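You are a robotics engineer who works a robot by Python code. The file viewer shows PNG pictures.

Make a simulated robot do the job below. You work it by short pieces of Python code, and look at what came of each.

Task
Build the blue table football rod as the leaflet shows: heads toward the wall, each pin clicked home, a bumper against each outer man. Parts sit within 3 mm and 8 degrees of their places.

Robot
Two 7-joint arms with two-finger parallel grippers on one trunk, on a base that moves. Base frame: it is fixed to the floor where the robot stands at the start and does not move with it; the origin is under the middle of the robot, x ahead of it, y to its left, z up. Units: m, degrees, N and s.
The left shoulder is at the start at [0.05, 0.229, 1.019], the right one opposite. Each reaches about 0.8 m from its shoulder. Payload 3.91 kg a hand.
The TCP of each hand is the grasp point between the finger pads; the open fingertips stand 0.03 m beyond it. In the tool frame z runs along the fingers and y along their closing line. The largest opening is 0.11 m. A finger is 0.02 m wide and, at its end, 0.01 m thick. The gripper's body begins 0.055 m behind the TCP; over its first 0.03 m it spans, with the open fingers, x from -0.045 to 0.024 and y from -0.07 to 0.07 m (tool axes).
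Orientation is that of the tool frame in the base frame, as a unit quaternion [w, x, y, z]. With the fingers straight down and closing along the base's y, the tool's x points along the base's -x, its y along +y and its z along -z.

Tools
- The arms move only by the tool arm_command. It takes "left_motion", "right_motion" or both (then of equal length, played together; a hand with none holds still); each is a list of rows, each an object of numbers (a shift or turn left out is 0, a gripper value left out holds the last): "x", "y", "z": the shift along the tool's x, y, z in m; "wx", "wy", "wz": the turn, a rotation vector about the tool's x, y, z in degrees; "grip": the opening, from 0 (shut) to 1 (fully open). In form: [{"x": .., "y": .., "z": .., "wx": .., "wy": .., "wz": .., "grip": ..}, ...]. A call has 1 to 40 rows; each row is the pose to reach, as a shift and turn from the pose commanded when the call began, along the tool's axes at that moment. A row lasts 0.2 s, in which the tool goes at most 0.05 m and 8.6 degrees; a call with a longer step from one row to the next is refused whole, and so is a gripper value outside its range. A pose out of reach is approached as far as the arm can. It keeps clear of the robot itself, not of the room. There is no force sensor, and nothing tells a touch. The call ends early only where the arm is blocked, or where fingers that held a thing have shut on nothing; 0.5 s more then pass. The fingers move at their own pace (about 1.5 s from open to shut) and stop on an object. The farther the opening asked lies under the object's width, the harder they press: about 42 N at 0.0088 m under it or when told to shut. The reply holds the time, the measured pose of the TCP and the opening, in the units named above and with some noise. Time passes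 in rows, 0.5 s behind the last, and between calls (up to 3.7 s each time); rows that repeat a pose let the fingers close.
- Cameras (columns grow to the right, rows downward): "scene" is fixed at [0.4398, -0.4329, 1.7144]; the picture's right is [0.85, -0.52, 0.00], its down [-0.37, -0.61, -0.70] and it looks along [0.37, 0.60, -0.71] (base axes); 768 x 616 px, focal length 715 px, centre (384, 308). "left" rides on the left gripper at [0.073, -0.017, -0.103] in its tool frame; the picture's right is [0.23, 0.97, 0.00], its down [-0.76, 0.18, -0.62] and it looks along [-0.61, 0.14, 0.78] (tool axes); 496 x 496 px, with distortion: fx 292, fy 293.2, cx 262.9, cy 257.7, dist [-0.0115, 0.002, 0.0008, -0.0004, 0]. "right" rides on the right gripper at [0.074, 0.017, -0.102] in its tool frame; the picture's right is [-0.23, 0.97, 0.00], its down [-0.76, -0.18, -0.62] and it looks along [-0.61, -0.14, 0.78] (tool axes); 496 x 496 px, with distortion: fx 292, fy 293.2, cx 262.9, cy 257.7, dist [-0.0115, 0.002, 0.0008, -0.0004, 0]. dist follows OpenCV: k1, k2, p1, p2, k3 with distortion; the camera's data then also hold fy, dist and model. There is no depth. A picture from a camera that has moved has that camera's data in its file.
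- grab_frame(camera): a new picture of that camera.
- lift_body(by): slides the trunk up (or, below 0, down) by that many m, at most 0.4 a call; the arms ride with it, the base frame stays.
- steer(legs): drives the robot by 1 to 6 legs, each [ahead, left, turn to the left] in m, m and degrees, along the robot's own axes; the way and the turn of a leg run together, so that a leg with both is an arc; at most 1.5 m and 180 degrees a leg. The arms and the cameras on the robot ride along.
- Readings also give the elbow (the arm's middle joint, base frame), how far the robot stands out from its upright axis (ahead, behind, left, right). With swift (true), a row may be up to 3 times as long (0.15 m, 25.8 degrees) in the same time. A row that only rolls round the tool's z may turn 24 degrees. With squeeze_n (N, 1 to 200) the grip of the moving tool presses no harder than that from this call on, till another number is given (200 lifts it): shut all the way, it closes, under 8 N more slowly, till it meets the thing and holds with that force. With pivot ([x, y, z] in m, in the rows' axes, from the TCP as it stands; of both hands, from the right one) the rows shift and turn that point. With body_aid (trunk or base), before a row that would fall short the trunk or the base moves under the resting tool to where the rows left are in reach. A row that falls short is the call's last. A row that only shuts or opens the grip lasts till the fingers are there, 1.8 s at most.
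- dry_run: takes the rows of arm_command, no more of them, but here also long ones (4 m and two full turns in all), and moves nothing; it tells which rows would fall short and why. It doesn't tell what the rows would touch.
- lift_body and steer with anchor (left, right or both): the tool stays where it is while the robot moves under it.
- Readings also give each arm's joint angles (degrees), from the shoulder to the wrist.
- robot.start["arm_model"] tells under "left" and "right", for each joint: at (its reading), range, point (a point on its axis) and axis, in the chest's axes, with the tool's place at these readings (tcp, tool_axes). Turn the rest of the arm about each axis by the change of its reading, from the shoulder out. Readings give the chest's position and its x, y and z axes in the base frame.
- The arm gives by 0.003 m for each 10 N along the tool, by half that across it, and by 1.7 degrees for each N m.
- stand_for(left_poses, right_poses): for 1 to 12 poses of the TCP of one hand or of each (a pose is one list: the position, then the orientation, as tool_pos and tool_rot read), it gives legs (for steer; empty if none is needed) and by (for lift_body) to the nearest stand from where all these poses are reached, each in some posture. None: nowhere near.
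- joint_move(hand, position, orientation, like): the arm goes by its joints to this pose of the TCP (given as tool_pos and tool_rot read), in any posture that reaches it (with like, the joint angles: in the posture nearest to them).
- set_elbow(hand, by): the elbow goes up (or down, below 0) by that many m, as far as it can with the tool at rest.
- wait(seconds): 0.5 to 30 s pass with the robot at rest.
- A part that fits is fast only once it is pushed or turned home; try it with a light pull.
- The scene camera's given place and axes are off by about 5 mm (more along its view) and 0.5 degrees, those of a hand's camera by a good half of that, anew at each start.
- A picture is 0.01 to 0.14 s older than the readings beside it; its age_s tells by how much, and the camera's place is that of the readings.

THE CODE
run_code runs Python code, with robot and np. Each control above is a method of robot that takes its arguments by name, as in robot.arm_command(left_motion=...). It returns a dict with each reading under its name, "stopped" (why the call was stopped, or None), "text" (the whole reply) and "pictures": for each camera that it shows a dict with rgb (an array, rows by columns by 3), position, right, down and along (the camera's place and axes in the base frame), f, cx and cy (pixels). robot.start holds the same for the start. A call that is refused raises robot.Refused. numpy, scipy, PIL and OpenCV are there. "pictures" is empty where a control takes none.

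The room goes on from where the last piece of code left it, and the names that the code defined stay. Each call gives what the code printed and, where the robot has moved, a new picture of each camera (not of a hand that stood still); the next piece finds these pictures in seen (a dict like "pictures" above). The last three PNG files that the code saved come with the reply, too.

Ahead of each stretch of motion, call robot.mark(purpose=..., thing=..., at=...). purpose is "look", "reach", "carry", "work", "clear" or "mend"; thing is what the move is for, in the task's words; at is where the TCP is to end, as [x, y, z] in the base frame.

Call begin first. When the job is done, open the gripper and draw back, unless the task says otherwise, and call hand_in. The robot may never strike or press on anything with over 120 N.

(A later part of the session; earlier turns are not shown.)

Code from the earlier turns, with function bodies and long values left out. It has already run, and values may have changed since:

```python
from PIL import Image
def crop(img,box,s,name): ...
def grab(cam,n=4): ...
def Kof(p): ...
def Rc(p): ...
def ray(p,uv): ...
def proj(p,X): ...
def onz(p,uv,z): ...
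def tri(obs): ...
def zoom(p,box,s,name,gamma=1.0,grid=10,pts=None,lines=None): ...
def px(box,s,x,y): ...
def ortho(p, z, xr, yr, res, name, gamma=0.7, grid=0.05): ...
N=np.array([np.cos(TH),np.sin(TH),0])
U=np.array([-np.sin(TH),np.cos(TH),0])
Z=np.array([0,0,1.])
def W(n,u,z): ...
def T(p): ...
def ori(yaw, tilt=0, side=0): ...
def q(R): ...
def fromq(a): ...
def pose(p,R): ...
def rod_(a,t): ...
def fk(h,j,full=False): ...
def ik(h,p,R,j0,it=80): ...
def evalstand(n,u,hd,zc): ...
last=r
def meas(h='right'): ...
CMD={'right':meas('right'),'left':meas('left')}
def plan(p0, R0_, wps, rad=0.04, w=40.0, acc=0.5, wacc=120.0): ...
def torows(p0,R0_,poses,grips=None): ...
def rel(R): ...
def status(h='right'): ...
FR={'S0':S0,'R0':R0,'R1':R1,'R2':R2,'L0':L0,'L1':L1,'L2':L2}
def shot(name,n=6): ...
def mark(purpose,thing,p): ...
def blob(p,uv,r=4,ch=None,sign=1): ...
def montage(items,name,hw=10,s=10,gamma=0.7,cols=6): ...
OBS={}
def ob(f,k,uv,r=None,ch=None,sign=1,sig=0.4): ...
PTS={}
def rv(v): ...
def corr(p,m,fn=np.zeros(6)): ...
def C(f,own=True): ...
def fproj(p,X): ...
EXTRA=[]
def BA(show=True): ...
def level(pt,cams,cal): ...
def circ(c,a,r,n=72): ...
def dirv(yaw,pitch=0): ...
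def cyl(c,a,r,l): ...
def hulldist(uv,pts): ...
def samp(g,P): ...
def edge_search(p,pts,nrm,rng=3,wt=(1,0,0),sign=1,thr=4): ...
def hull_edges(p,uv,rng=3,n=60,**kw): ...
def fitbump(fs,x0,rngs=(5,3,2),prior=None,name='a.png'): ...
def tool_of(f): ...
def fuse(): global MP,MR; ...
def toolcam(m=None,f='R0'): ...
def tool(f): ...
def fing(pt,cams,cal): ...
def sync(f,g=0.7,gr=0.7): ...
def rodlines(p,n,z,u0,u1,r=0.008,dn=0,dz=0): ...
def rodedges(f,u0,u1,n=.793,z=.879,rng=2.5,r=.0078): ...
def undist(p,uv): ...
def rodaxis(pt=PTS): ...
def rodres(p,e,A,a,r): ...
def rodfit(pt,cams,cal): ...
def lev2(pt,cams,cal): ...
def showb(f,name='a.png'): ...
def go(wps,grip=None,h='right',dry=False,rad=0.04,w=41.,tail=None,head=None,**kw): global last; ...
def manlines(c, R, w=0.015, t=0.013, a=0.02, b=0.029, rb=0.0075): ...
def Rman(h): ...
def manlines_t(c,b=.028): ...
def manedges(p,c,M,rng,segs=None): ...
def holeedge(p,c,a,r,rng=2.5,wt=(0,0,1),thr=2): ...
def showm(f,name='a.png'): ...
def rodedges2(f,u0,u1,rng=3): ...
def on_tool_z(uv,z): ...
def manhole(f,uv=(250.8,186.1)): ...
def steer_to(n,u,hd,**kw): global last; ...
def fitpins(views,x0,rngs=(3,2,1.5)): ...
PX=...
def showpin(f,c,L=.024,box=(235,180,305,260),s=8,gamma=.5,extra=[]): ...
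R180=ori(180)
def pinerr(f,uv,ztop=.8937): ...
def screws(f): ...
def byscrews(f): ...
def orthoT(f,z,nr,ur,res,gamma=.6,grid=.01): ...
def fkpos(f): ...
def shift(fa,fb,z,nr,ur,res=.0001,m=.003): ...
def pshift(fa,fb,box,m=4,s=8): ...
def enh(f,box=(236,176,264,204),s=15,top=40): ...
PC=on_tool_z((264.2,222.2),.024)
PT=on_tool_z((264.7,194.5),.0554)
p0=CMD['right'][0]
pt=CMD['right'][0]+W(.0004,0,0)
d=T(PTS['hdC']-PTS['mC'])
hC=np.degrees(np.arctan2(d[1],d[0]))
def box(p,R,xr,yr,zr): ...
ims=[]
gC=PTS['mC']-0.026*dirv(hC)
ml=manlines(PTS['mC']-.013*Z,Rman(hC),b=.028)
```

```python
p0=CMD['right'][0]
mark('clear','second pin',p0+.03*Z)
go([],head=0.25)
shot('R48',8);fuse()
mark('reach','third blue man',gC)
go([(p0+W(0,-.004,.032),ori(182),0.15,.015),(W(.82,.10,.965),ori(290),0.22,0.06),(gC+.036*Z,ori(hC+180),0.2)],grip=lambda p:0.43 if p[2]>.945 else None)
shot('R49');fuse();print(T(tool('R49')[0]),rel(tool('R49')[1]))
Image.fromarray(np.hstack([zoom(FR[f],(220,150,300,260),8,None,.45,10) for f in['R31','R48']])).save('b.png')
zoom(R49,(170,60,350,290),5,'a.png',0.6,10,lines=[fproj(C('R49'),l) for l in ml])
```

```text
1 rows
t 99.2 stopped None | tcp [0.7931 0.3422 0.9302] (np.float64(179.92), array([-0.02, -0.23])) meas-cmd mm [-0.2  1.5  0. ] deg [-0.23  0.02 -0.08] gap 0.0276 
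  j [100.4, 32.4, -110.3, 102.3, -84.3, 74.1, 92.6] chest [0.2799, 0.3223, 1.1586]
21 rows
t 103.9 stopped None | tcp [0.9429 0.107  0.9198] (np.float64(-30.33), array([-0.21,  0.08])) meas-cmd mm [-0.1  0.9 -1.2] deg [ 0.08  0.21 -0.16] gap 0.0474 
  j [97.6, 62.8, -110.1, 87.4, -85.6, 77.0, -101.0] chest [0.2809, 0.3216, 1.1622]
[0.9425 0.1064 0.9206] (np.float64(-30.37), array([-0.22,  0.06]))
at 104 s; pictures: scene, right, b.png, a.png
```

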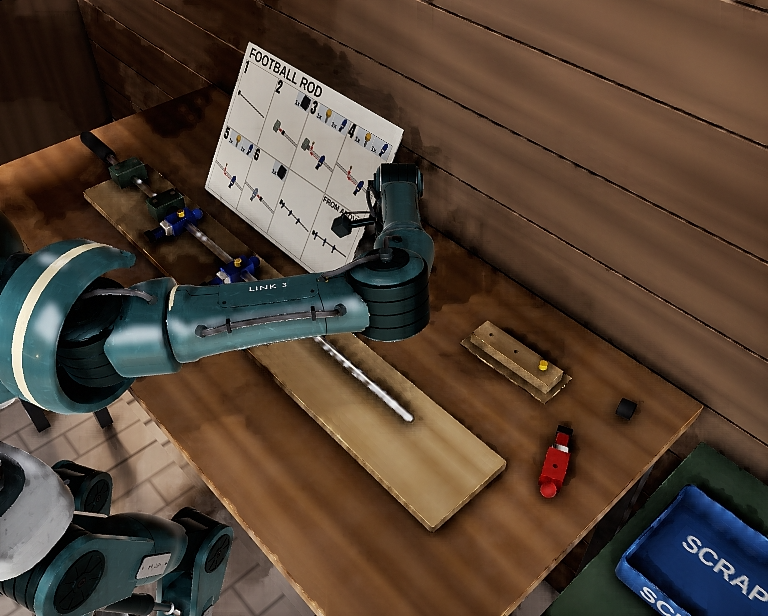

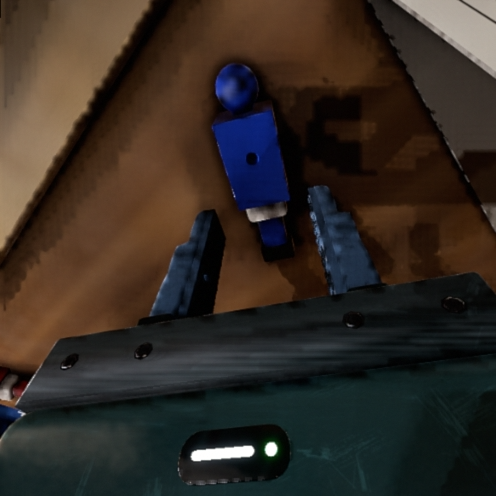

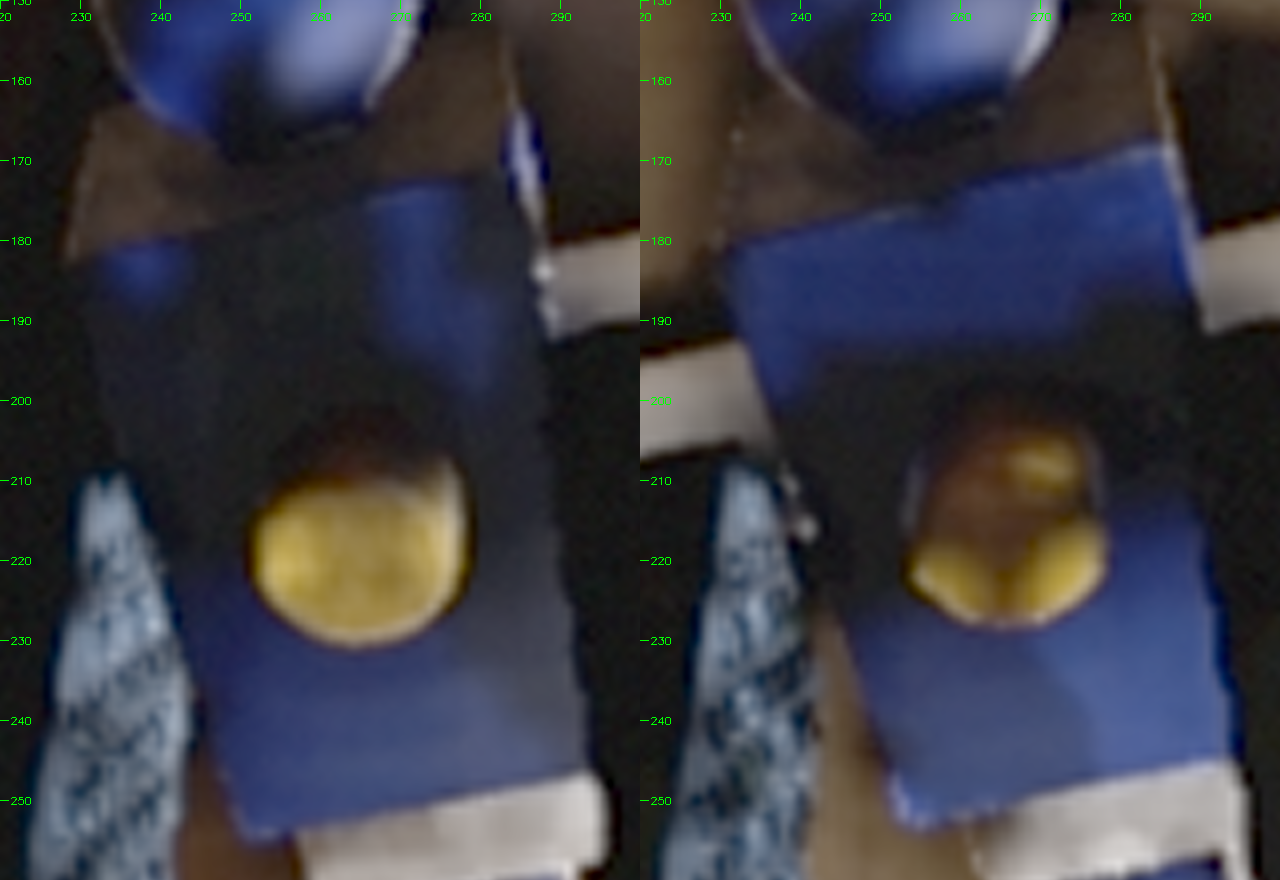

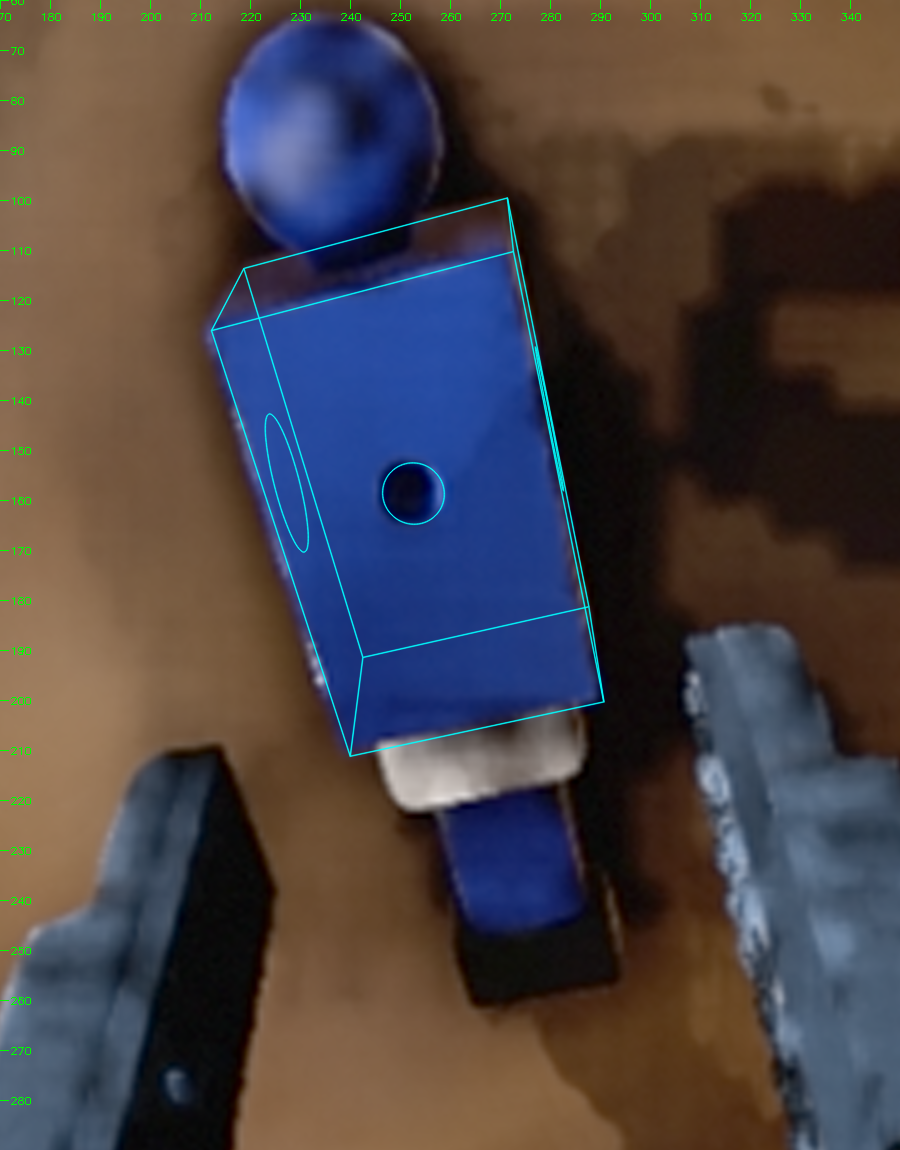

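```python
sync('R49',0.5,0.3)
hC=149.3
mark('reach','third blue man',gC)
go([(gC,ori(hC+180),0.08)],tail=0.0)
shot('R50');fuse();print(T(tool('R50')[0]),rel(tool('R50')[1]),fkpos('R50'))
p,R=tool('R50');MC=R.inv().apply(PTS['mC']-.013*Z-p);print(MC);MC[1]=0.0
Image.fromarray(np.hstack([zoom(FR[f],(190,60,320,300),5,None,0.6,10,lines=[fproj(toolcam(),l) for l in manlines_t(MC)]) for f in['R50','R13']])).save('a.png')
```

```text
sync mm [-0.5  0.4 -0.4] deg [ 0.06  0.22 -0.21]
5 rows
t 105.8 stopped None | tcp [0.9433 0.1055 0.8846] (np.float64(-30.44), array([-0.11,  0.04])) meas-cmd mm [ 0.2 -0.6 -0.4] deg [0.04 0.11 0.26] gap 0.029 
  j [96.7, 61.4, -114.8, 86.2, -85.3, 71.5, -101.2] chest [0.2795, 0.3212, 1.1583]
[0.9429 0.1054 0.8846] (np.float64(-30.46), array([-0.1 , -0.05])) [0.9422 0.1049 0.8849]
[0.0262 0.0005 0.0216]
at 106 s; pictures: scene, right, a.png
```

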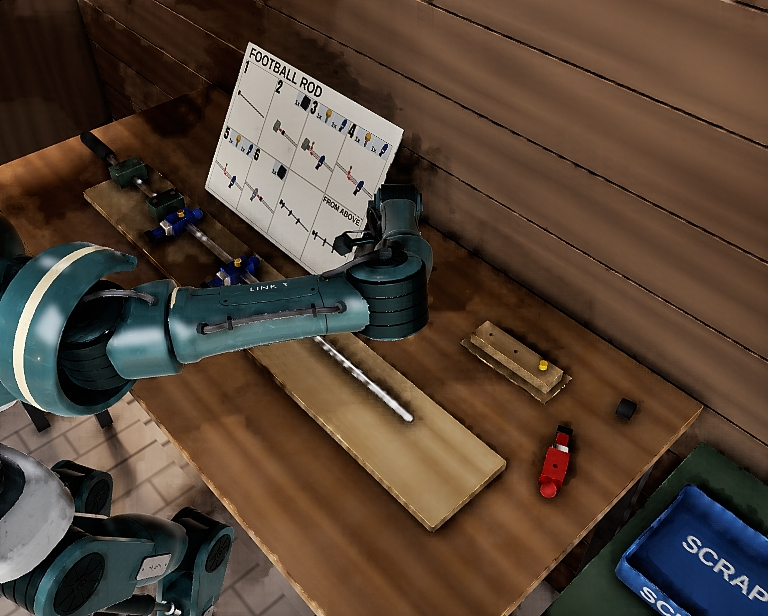

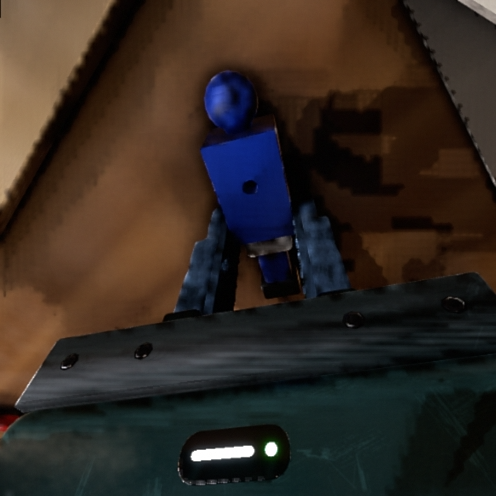

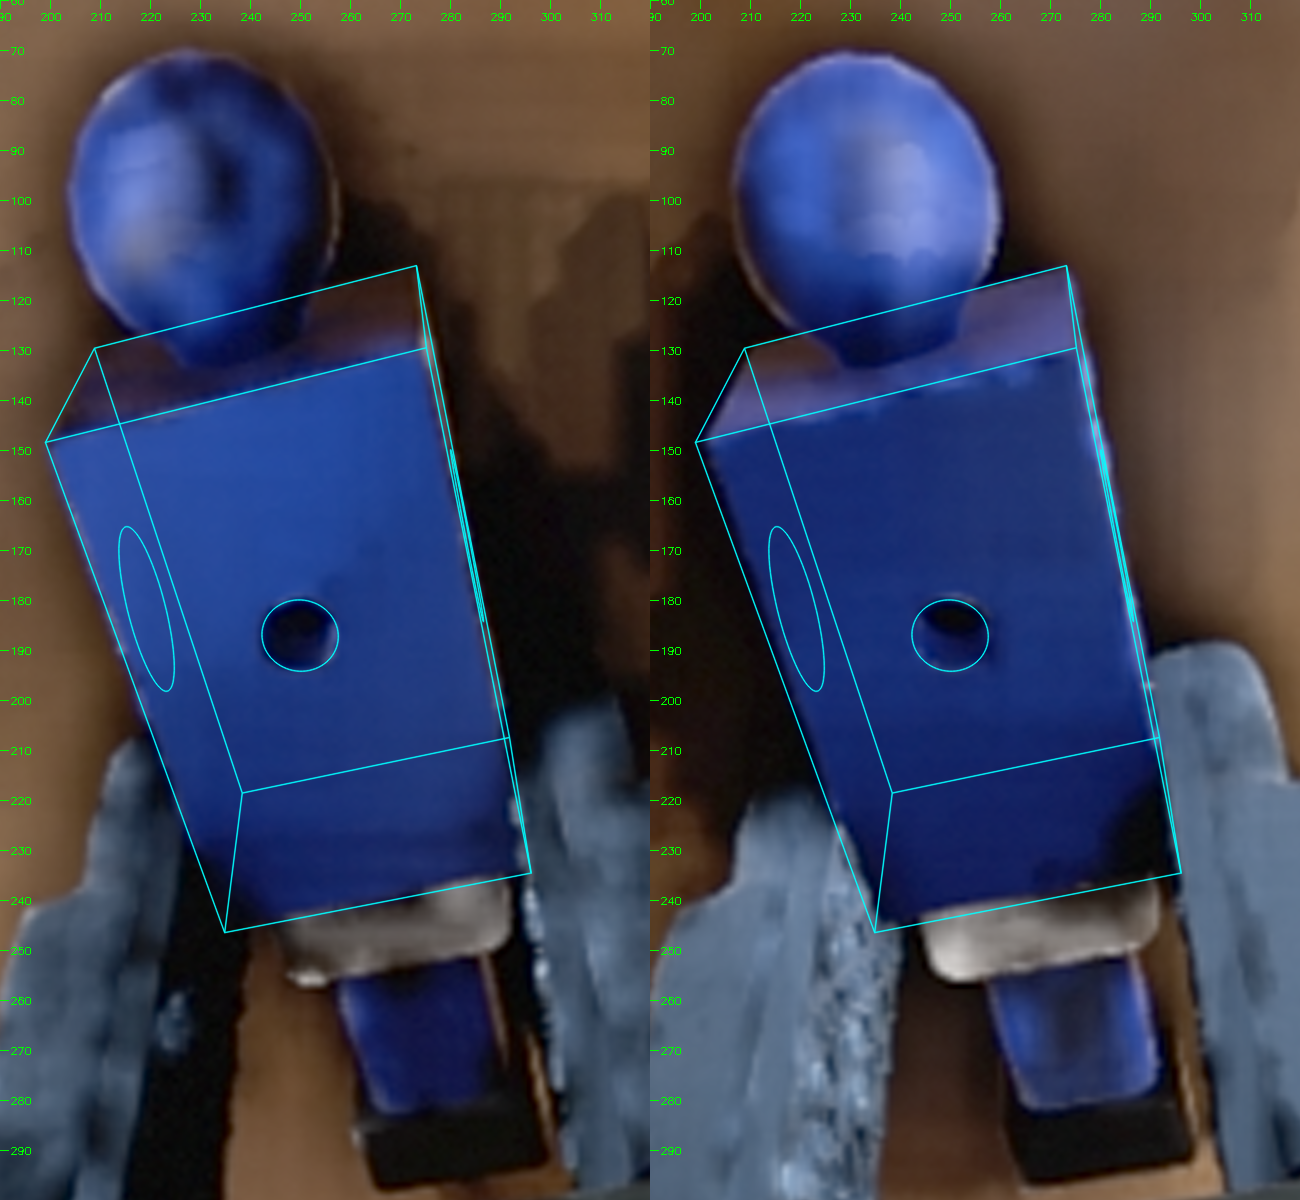

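```python
RN,RZ=PTS['_rod'][:2]
pt=W(RN-MC[0]+.0003,-.116,RZ+MC[2]+.0003)
mark('carry','third blue man',pt)
p0=CMD['right'][0]
go([(p0+W(-.006,-.012,.054),ori(322),0.15),(pt+W(.003,-.002,.036),ori(182),0.2),(pt,ori(180),0.06)],rad=0.025)
shot('R51');fuse();print(T(tool('R51')[0]),rel(tool('R51')[1]),fkpos('R51'))
zoom(R51,(40,50,330,300),4.4,'a.png',0.6,10,lines=[fproj(toolcam(),l) for l in manlines_t(MC)]+[fproj(toolcam(),circ(MC+[0,-d,0],np.array([0,1.,0]),.0068)) for d in(.03,.06,.09)])
```

```text
23 rows
t 110.9 stopped None | tcp [ 0.7672 -0.1169  0.9028] (np.float64(-179.62), array([-0.12, -0.1 ])) meas-cmd mm [ 0.1 -0.9 -0.4] deg [-0.1   0.13  0.38] gap 0.029 
  j [106.9, 117.6, -113.0, 117.1, -100.6, 86.7, 26.1] chest [0.28, 0.3219, 1.1595]
[ 0.7671 -0.1169  0.9035] (np.float64(-179.7), array([-0.1 , -0.13])) [ 0.7667 -0.1167  0.9032]
at 111 s; pictures: scene, right, a.png
```

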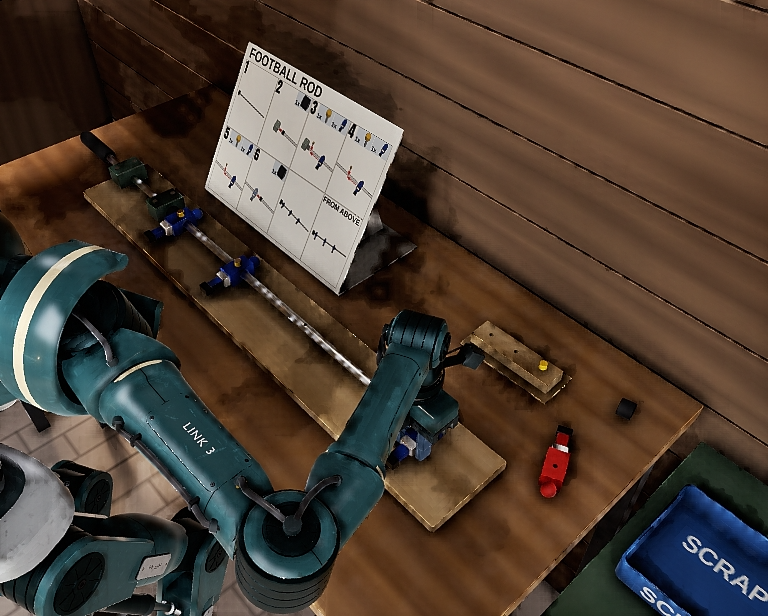

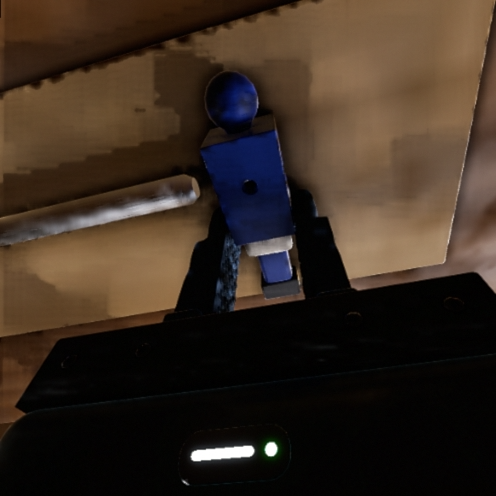

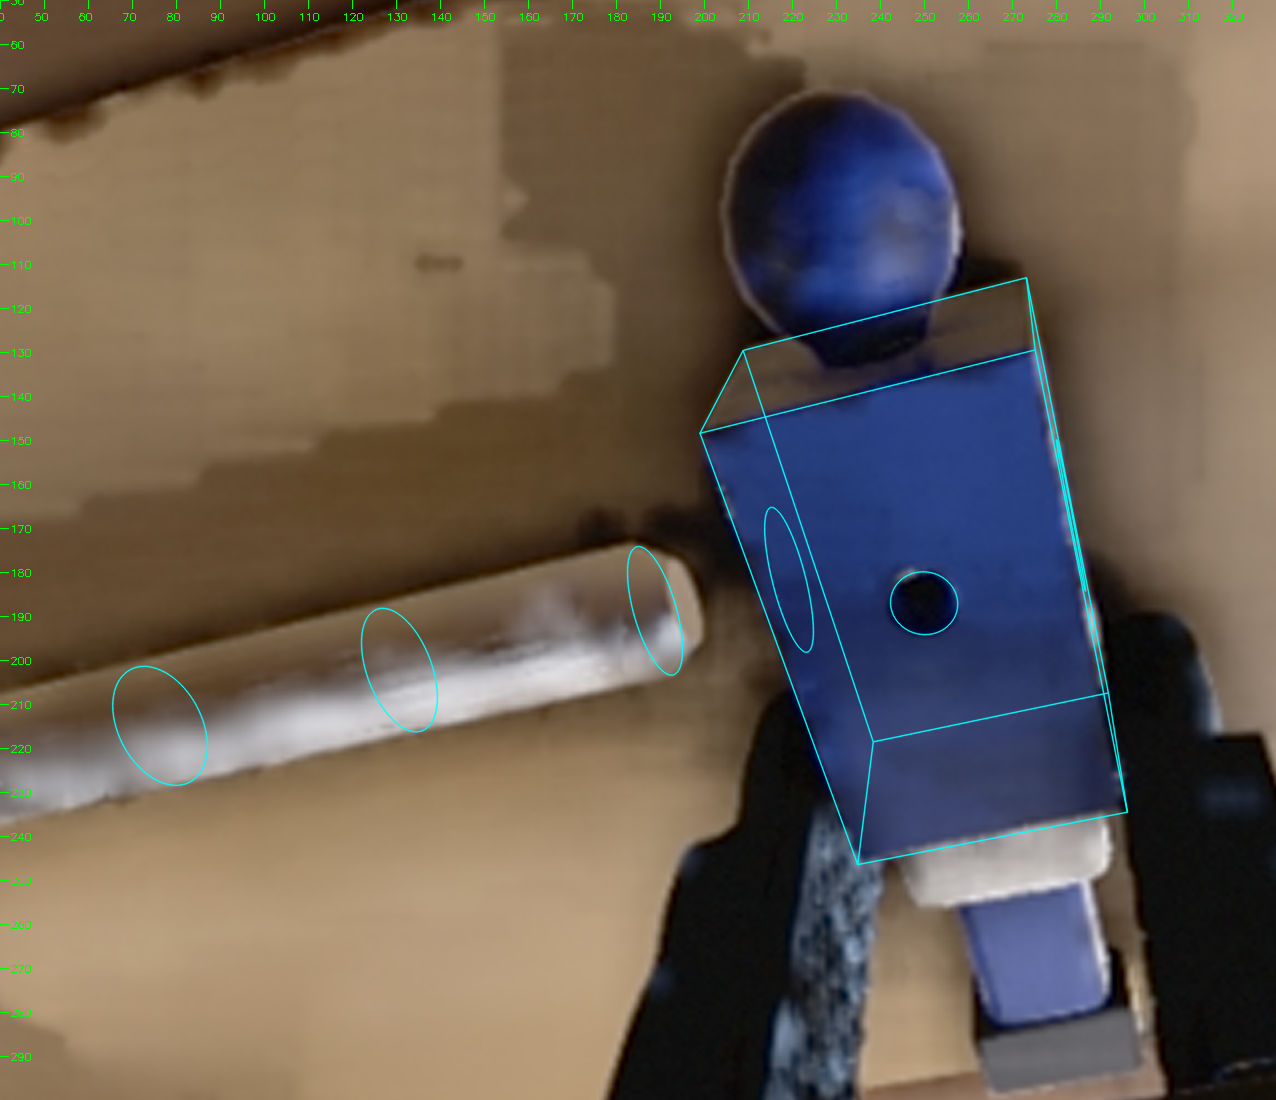

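```python
p0=CMD['right'][0]
pt=p0+W(0,.042,-.0003)
mark('work','third blue man',W(T(pt)[0],.155,pt[2]))
go([(pt,ori(179.9),0.035)])
if np.linalg.norm(meas()[0]-CMD['right'][0])<0.0035 and not last['stopped'] and last['right_finger_gap']<.0296:
    c=T(pt);go([(W(c[0]-.0002,.128,c[2]),ori(179.9),0.10)])
shot('R52',10);fuse();print(T(tool('R52')[0]),rel(tool('R52')[1]),fkpos('R52'));showm('R52')
zoom(R52,(160,170,270,220),12,'b.png',.6,5)
shot('S3',12);shot('L6',8)
```

```text
7 rows
t 112.7 stopped None | tcp [ 0.7678 -0.0727  0.9024] (np.float64(179.81), array([0., 0.])) meas-cmd mm [ 0.6  1.3 -0.5] deg [ 0.    0.   -0.09] gap 0.029 
  j [108.2, 113.6, -116.0, 122.0, -101.1, 86.2, 35.6] chest [0.28, 0.322, 1.1597]
12 rows
t 115.5 stopped None | tcp [0.7669 0.1296 0.9017] (np.float64(179.68), array([ 0.1 , -0.13])) meas-cmd mm [-0.1  1.6 -1.2] deg [-0.13 -0.1  -0.22] gap 0.029 
  j [107.2, 74.4, -123.6, 128.9, -97.4, 74.1, 79.5] chest [0.2799, 0.3219, 1.1598]
[0.7659 0.129  0.9027] (np.float64(179.66), array([ 0.12, -0.19])) [0.766  0.1287 0.9032]
at 116 s; pictures: scene, right, a.png, b.png
```

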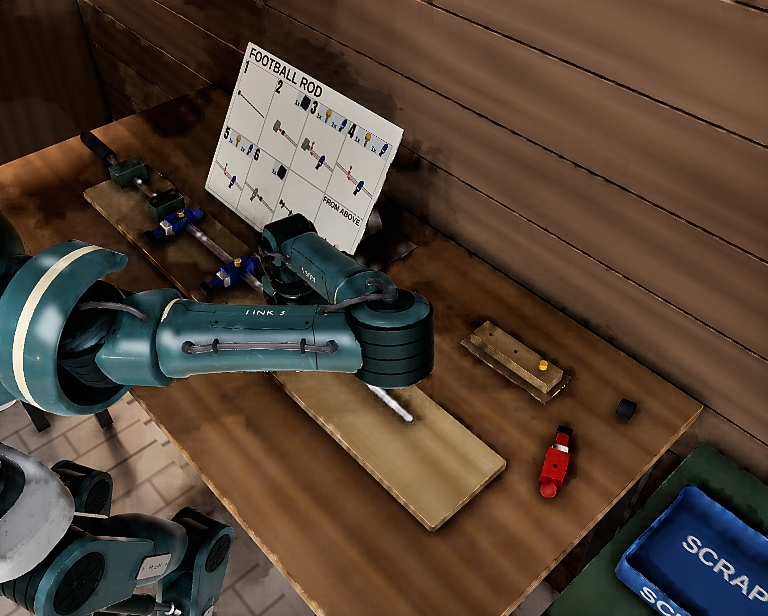

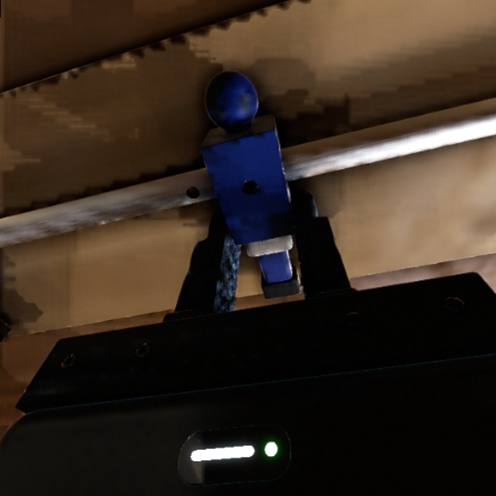

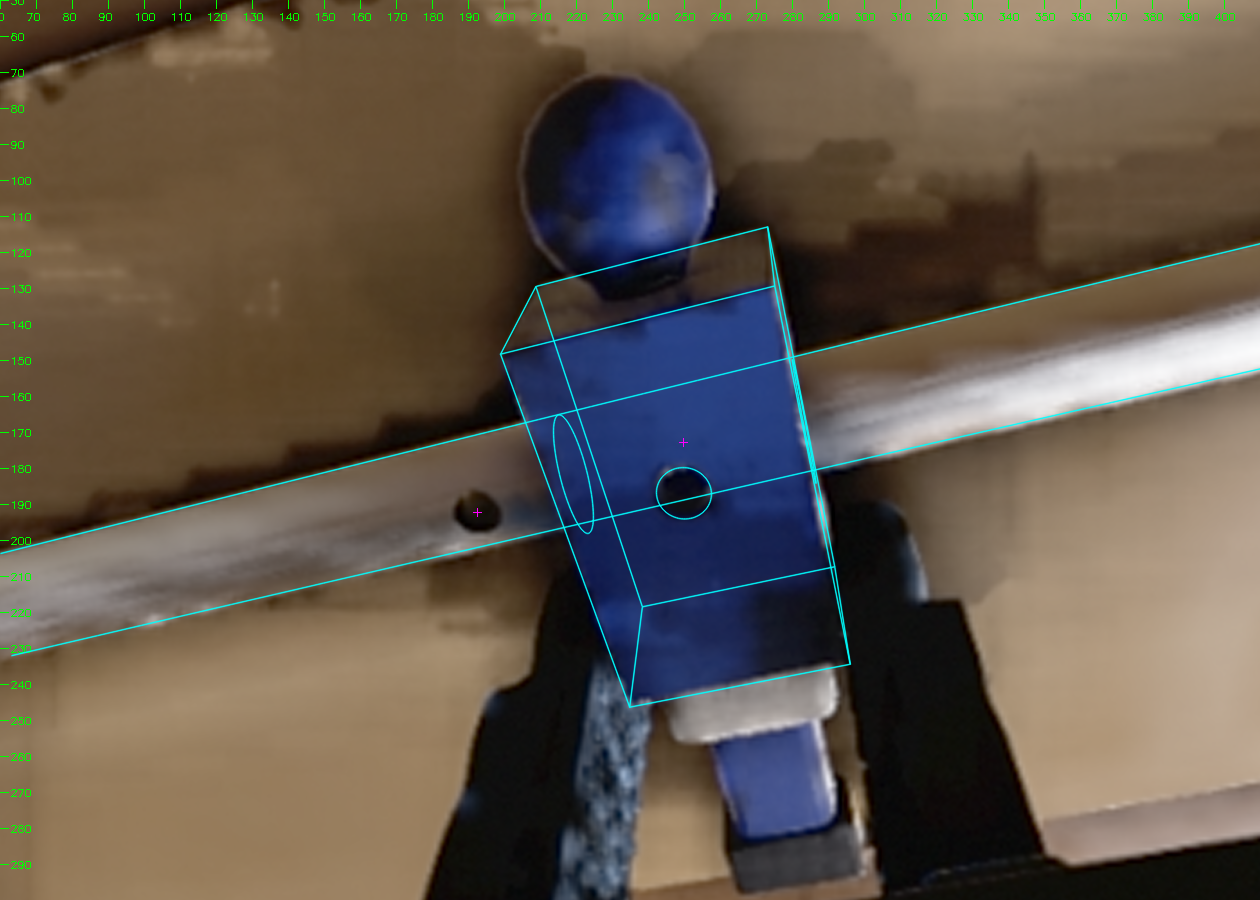

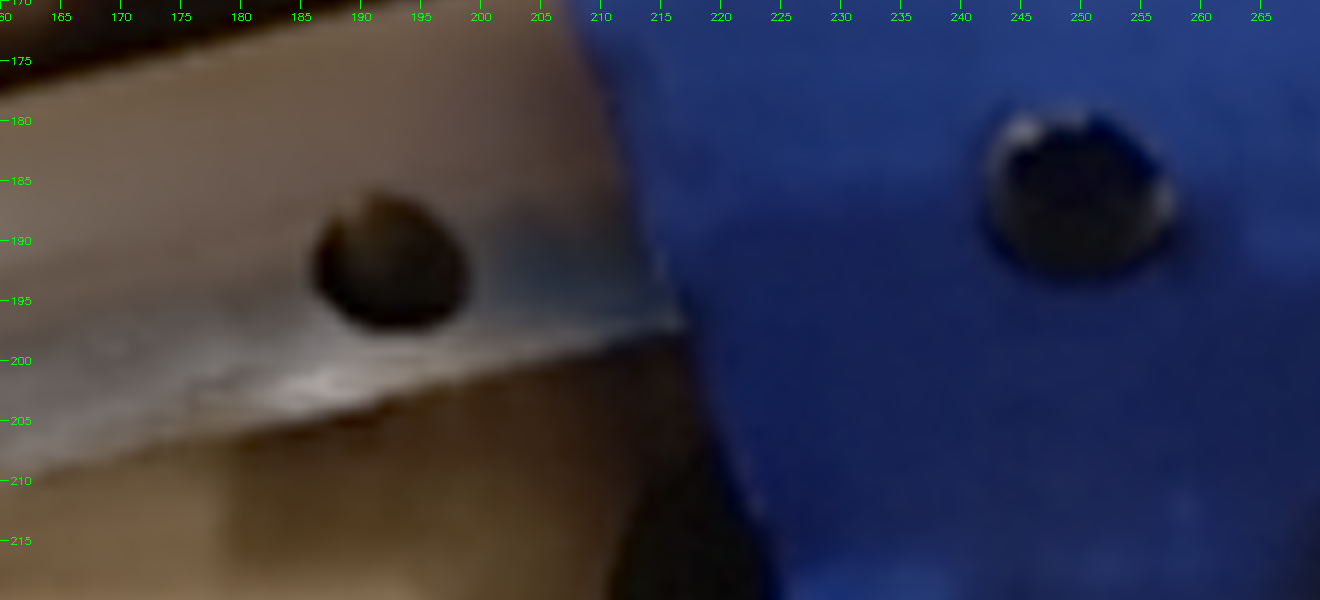

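```python
uvh=(192.5,191.9);UVM=(249.9,186.6)
mh=manhole('R52',UVM);h=onz(C('R52'),uvh,mh[2]-.0064);print(T(mh),T(h));du=T(h-mh)[1];print(du)
pt=CMD['right'][0]+(du-.0004)*U+.0002*N
mark('work','third blue man',pt)
go([(pt,ori(179.9),0.04)])
shot('R53',30);fuse();print(T(manhole('R53',UVM)),fkpos('R53')-fkpos('R52'))
Image.fromarray(np.hstack([enh('R53',top=40),zoom(R53,(236,174,264,202),15,None,0.4,5,lines=[fproj(C('R53'),circ(h,Z,.003))])])).save('a.png')
Image.fromarray(np.hstack([orthoT(f,.872,(.70,.76),(.30,.36),.0001) for f in['R52','R53']])).save('b.png')
```

```text
[0.7923 0.1287 0.8942] [0.7932 0.1553 0.8878]
0.026581721979625564
4 rows
t 116.7 stopped None | tcp [0.7673 0.1541 0.9031] (np.float64(179.81), array([-0.13, -0.1 ])) meas-cmd mm [ 0.2 -0.1  0.2] deg [-0.1   0.13 -0.09] gap 0.029 
  j [105.7, 68.5, -122.1, 127.4, -96.1, 72.9, 83.5] chest [0.28, 0.322, 1.1598]
[0.7934 0.1542 0.8946] [0.0009 0.026  0.0001]
at 117 s; pictures: scene, right, a.png, b.png
```

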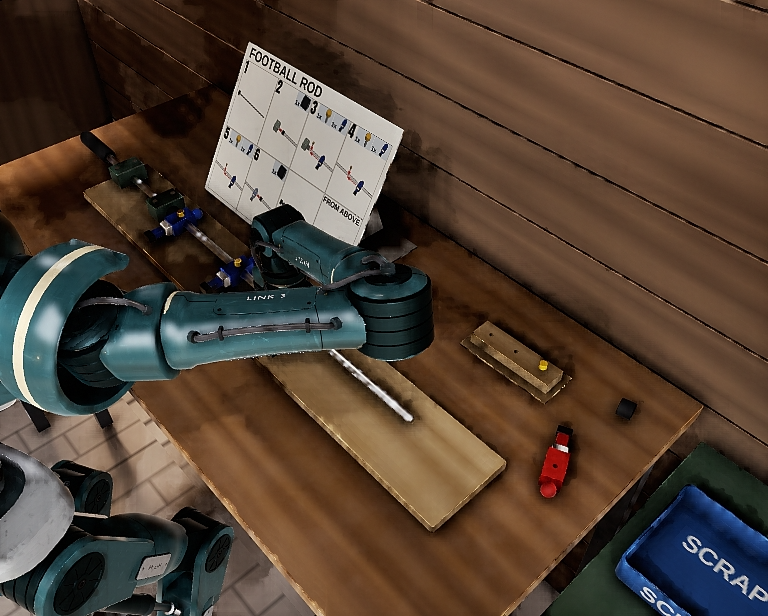

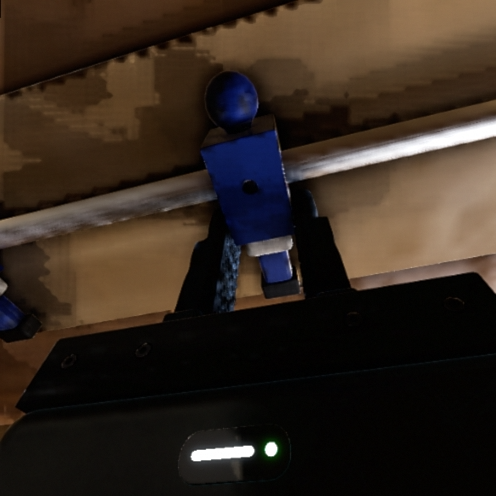

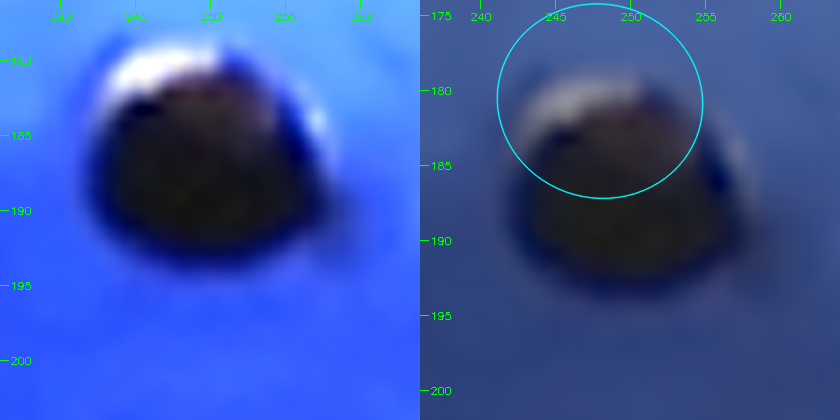

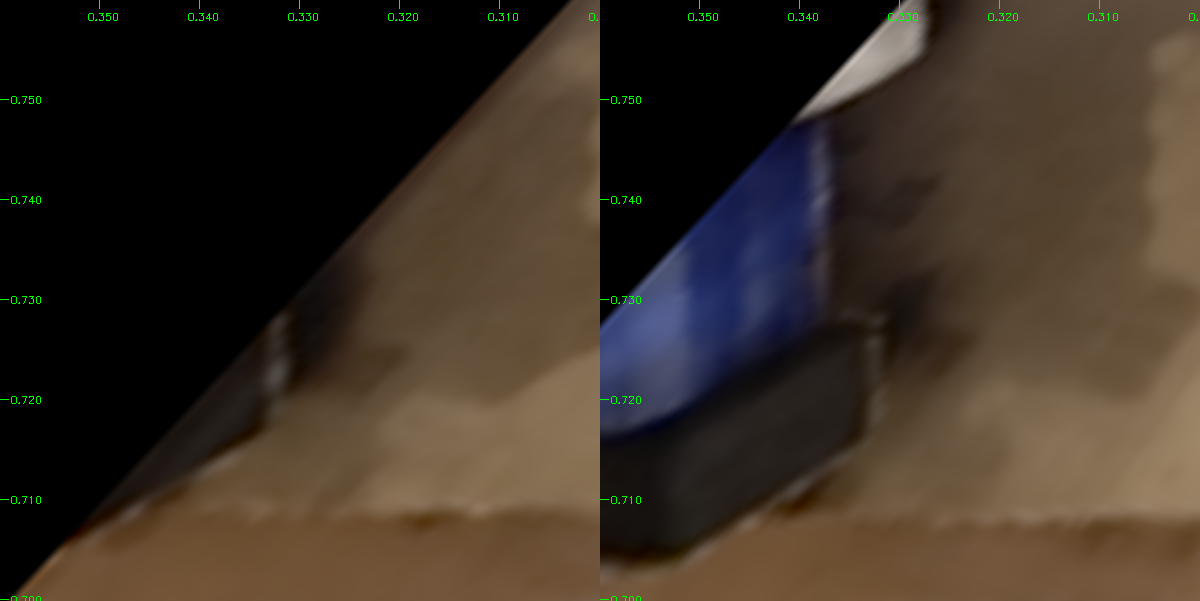

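```python
pt=CMD['right'][0]+.0005*U
mark('work','third blue man',pt)
go([(pt,ori(179.9),0.02)])
shot('R54',30);fuse();print(T(manhole('R54',UVM)),fkpos('R54')-fkpos('R52'))
print(pshift('R53','R54',(4,280,40,340)),pshift('R53','R54',(5,210,60,255)))
Image.fromarray(np.hstack([enh('R53',top=40),enh('R54',top=40)])).save('a.png')
```

```text
1 rows
t 116.9 stopped None | tcp [0.7673 0.1542 0.9031] (np.float64(179.81), array([-0.13, -0.1 ])) meas-cmd mm [ 0.2 -0.5  0.2] deg [-0.1   0.13 -0.09] gap 0.029 
  j [105.7, 68.5, -122.1, 127.4, -96.1, 72.8, 83.4] chest [0.28, 0.3219, 1.1598]
[0.7934 0.1542 0.8946] [0.0009 0.0262 0.0001]
(np.float64(-0.125), np.float64(-0.125), 0.937) (np.float64(0.0), np.float64(0.0), 0.997)
at 117 s; pictures: scene, a.png
```

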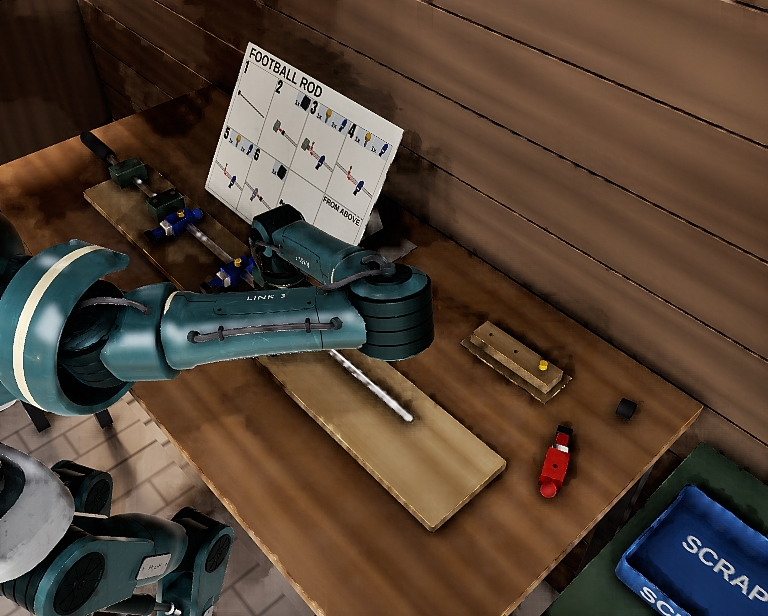

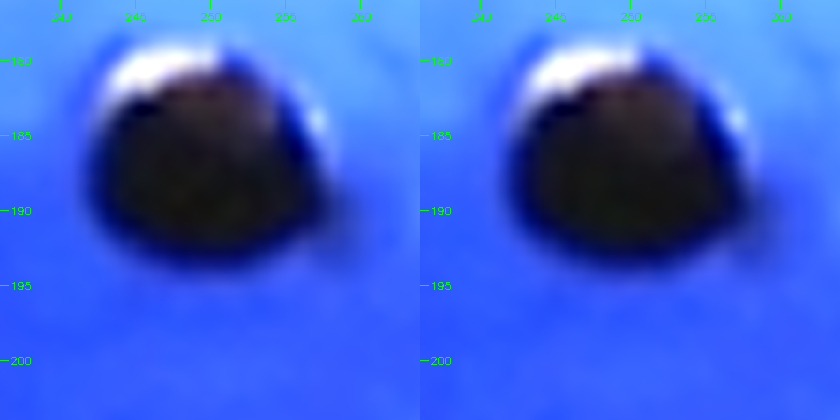

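```python
pt=CMD['right'][0]+.0004*U
mark('work','third blue man',pt)
go([(pt,ori(179.9),0.02)])
shot('R55',30);fuse();print(T(manhole('R55',UVM)),fkpos('R55')-fkpos('R52'))
print(pshift('R53','R55',(4,280,40,340)),pshift('R53','R55',(5,210,60,255)))
Image.fromarray(np.hstack([enh('R53',top=40),enh('R55',top=40)])).save('a.png')
```

```text
1 rows
t 117.2 stopped None | tcp [0.7674 0.1541 0.9031] (np.float64(179.81), array([-0.13, -0.1 ])) meas-cmd mm [ 0.3 -0.9  0.2] deg [-0.1   0.13 -0.09] gap 0.029 
  j [105.7, 68.5, -122.1, 127.4, -96.1, 72.8, 83.4] chest [0.28, 0.3219, 1.1598]
[0.7935 0.1542 0.8946] [0.0009 0.0262 0.0001]
(np.float64(-0.125), np.float64(-0.125), 0.937) (np.float64(0.125), np.float64(0.0), 0.997)
at 117 s; pictures: scene, a.png
```

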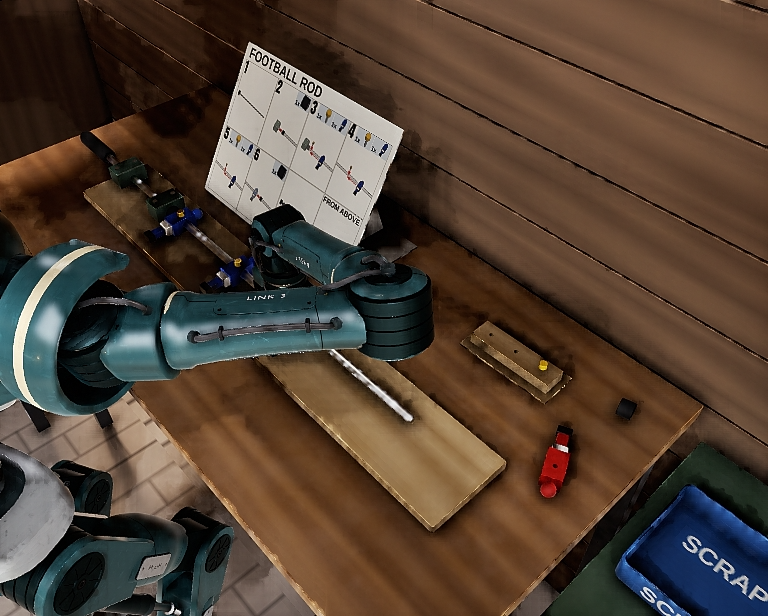

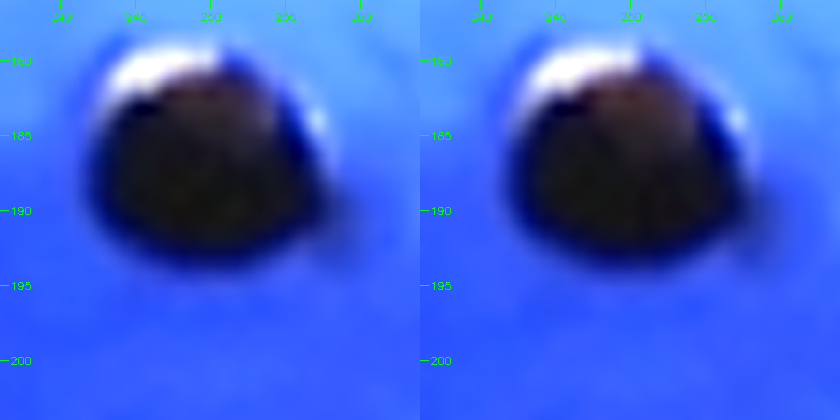

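```python
p0,Rr=CMD['right'];mark('clear','third blue man',p0+.05*Z)
go([],head=0.36)
shot('R56',16);fuse()
pt=W(PX[4],PX[5]-.0005,.928)
mark('reach','third pin',W(PX[4],PX[5],.9098))
go([(p0+.06*Z,Rr,0.12,.022),(pt+W(-.015,.015,.034),R180,0.22,.03),(pt,R180,0.1)],grip=lambda p:0.28 if p[2]>.955 else None)
shot('R57');fuse();print(T(tool('R57')[0]),rel(tool('R57')[1]),fkpos('R57'))
p,R=tool('R57');PC=R.inv().apply(W(PX[4],PX[5],.887)-p);print(PC)
Image.fromarray(np.hstack([showpin('R57',PC,box=(230,165,300,235),s=8),zoom(R56,(215,150,285,220),8,None,.4,10)])).save('a.png')
```

```text
1 rows
t 117.8 stopped None | tcp [0.7674 0.154  0.9031] (np.float64(179.81), array([-0.13, -0.1 ])) meas-cmd mm [ 0.3 -1.   0.2] deg [-0.1   0.13 -0.09] gap 0.0394 
  j [105.7, 68.5, -122.1, 127.4, -96.1, 72.8, 83.4] chest [0.28, 0.3219, 1.1598]
15 rows
t 121.3 stopped None | tcp [ 1.0104 -0.1492  0.9308] (np.float64(179.92), array([0., 0.])) meas-cmd mm [0.6 1.9 2.8] deg [ 0.    0.   -0.08] gap 0.0313 
  j [99.3, 69.1, -117.5, 45.7, -74.3, 79.0, -0.5] chest [0.28, 0.3219, 1.1597]
[ 1.0099 -0.1505  0.9302] (np.float64(179.94), array([-0.01, -0.  ])) [ 1.0091 -0.1504  0.9294]
[-0.0001  0.0002  0.0432]
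at 121 s; pictures: scene, right, a.png
```

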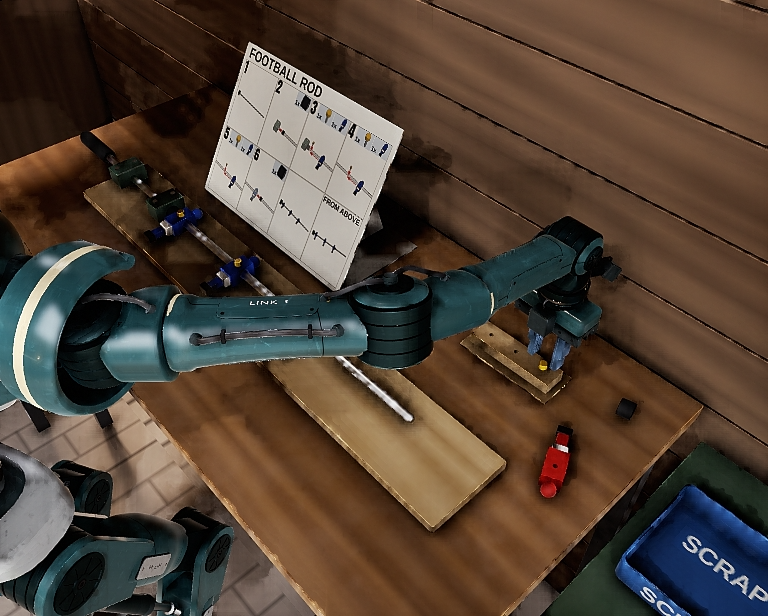

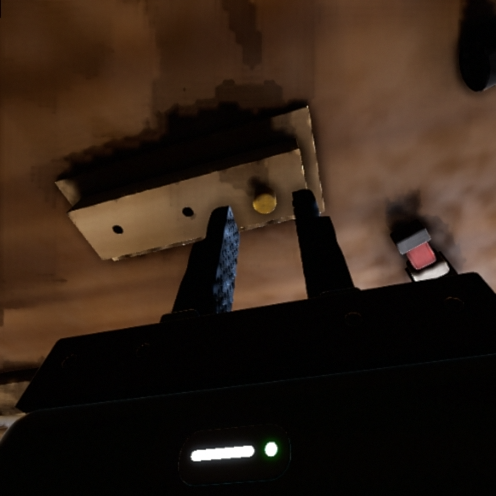

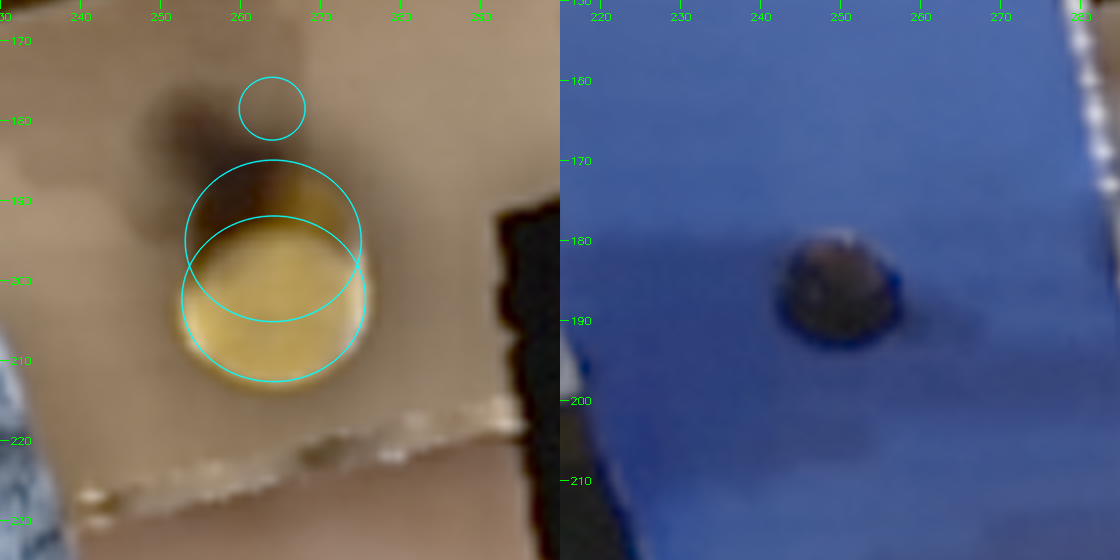

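```python
p0=CMD['right'][0];pg=p0+W(-.0004,0,-.0195)
mark('reach','third pin',pg)
go([(pg,R180,0.06)],tail=0.0)
shot('R58',10);fuse();print(T(tool('R58')[0]),fkpos('R58'))
zt=tool('R58')[0][2]-.887
Image.fromarray(np.hstack([showpin(f,[0,0,zt],box=(240,180,295,245),gamma=.45) for f in['R58','R24']])).save('a.png')
```

```text
4 rows
t 123.0 stopped None | tcp [ 1.0095 -0.1524  0.9085] (np.float64(179.81), array([0., 0.])) meas-cmd mm [ 0.2 -1.3 -0. ] deg [ 0.    0.   -0.19] gap 0.0111 
  j [95.6, 68.3, -117.2, 44.3, -72.5, 76.4, -1.4] chest [0.28, 0.3219, 1.1597]
[ 1.0093 -0.152   0.9082] [ 1.0092 -0.1513  0.9085]
at 123 s; pictures: scene, right, a.png
```

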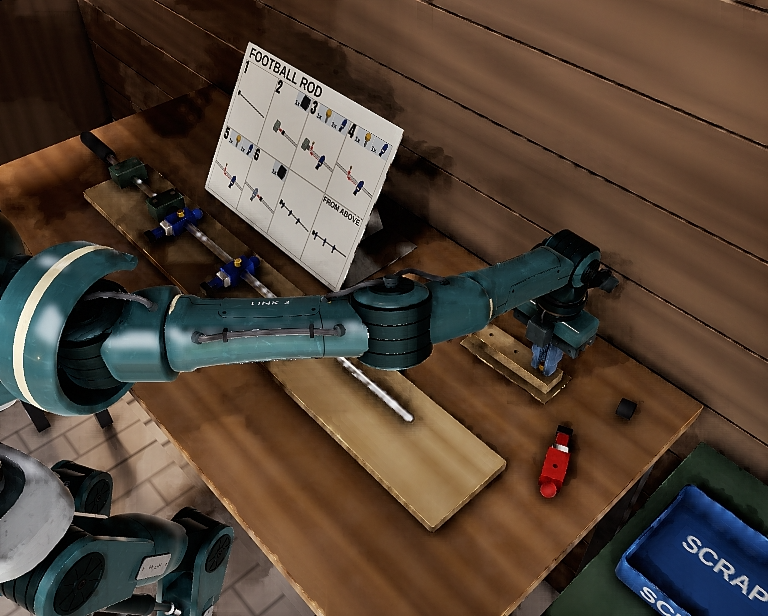

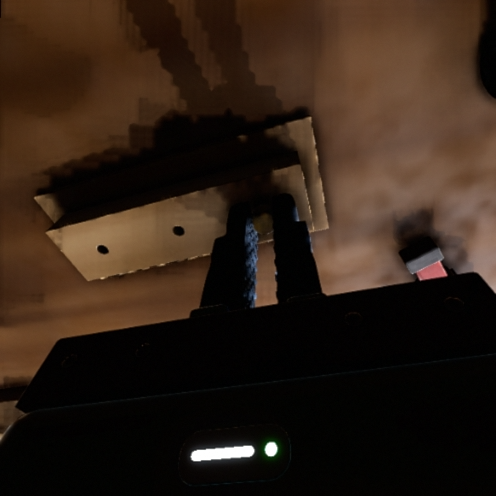

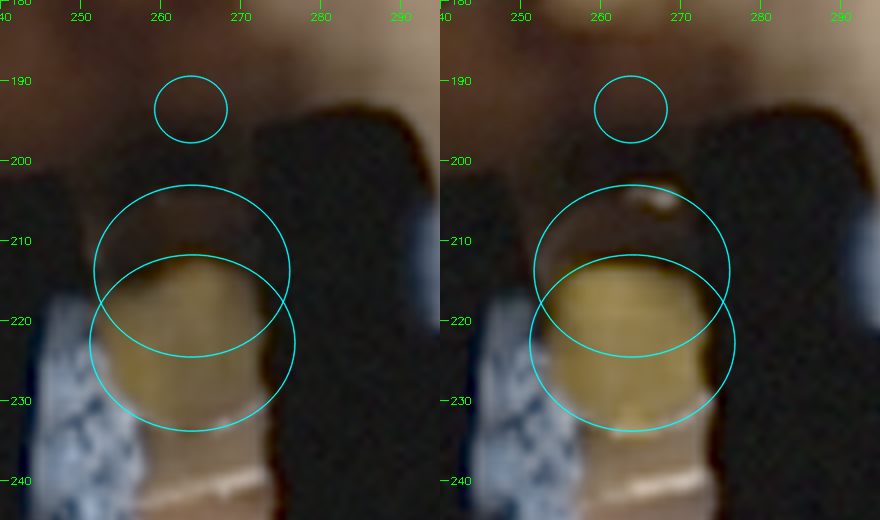

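```python
PC=on_tool_z((264.2,223.0),.0213);print(PC);PT=np.array([PC[0],.0002,.0527])
p0=CMD['right'][0]
pt=W(.7928,.1548,.8992)-R180.apply(PT)
mark('carry','third pin',pt)
go([(p0+W(0,.0008,.056),R180,0.08,.022),(pt+.026*Z,R180,0.22,.02),(pt,R180,0.05)])
shot('R59',16);fuse();print(T(tool('R59')[0]),rel(tool('R59')[1]),fkpos('R59'))
zoom(R59,(225,150,310,245),11,'b.png',.45,10,pts=fproj(toolcam(),np.array([PT,PT+.005*Z])))
```

```text
[-0.      0.0001  0.0213]
16 rows
t 126.6 stopped None | tcp [0.7911 0.1544 0.9511] (np.float64(179.81), array([0., 0.])) meas-cmd mm [-1.7 -0.6 -0.8] deg [ 0.    0.   -0.19] gap 0.0111 
  j [112.5, 68.6, -119.6, 123.6, -87.9, 78.6, 78.0] chest [0.2801, 0.3219, 1.1597]
[0.7918 0.1544 0.9503] (np.float64(179.78), array([-0.03,  0.01])) [0.792  0.1547 0.9509]
at 127 s; pictures: scene, right, b.png
```

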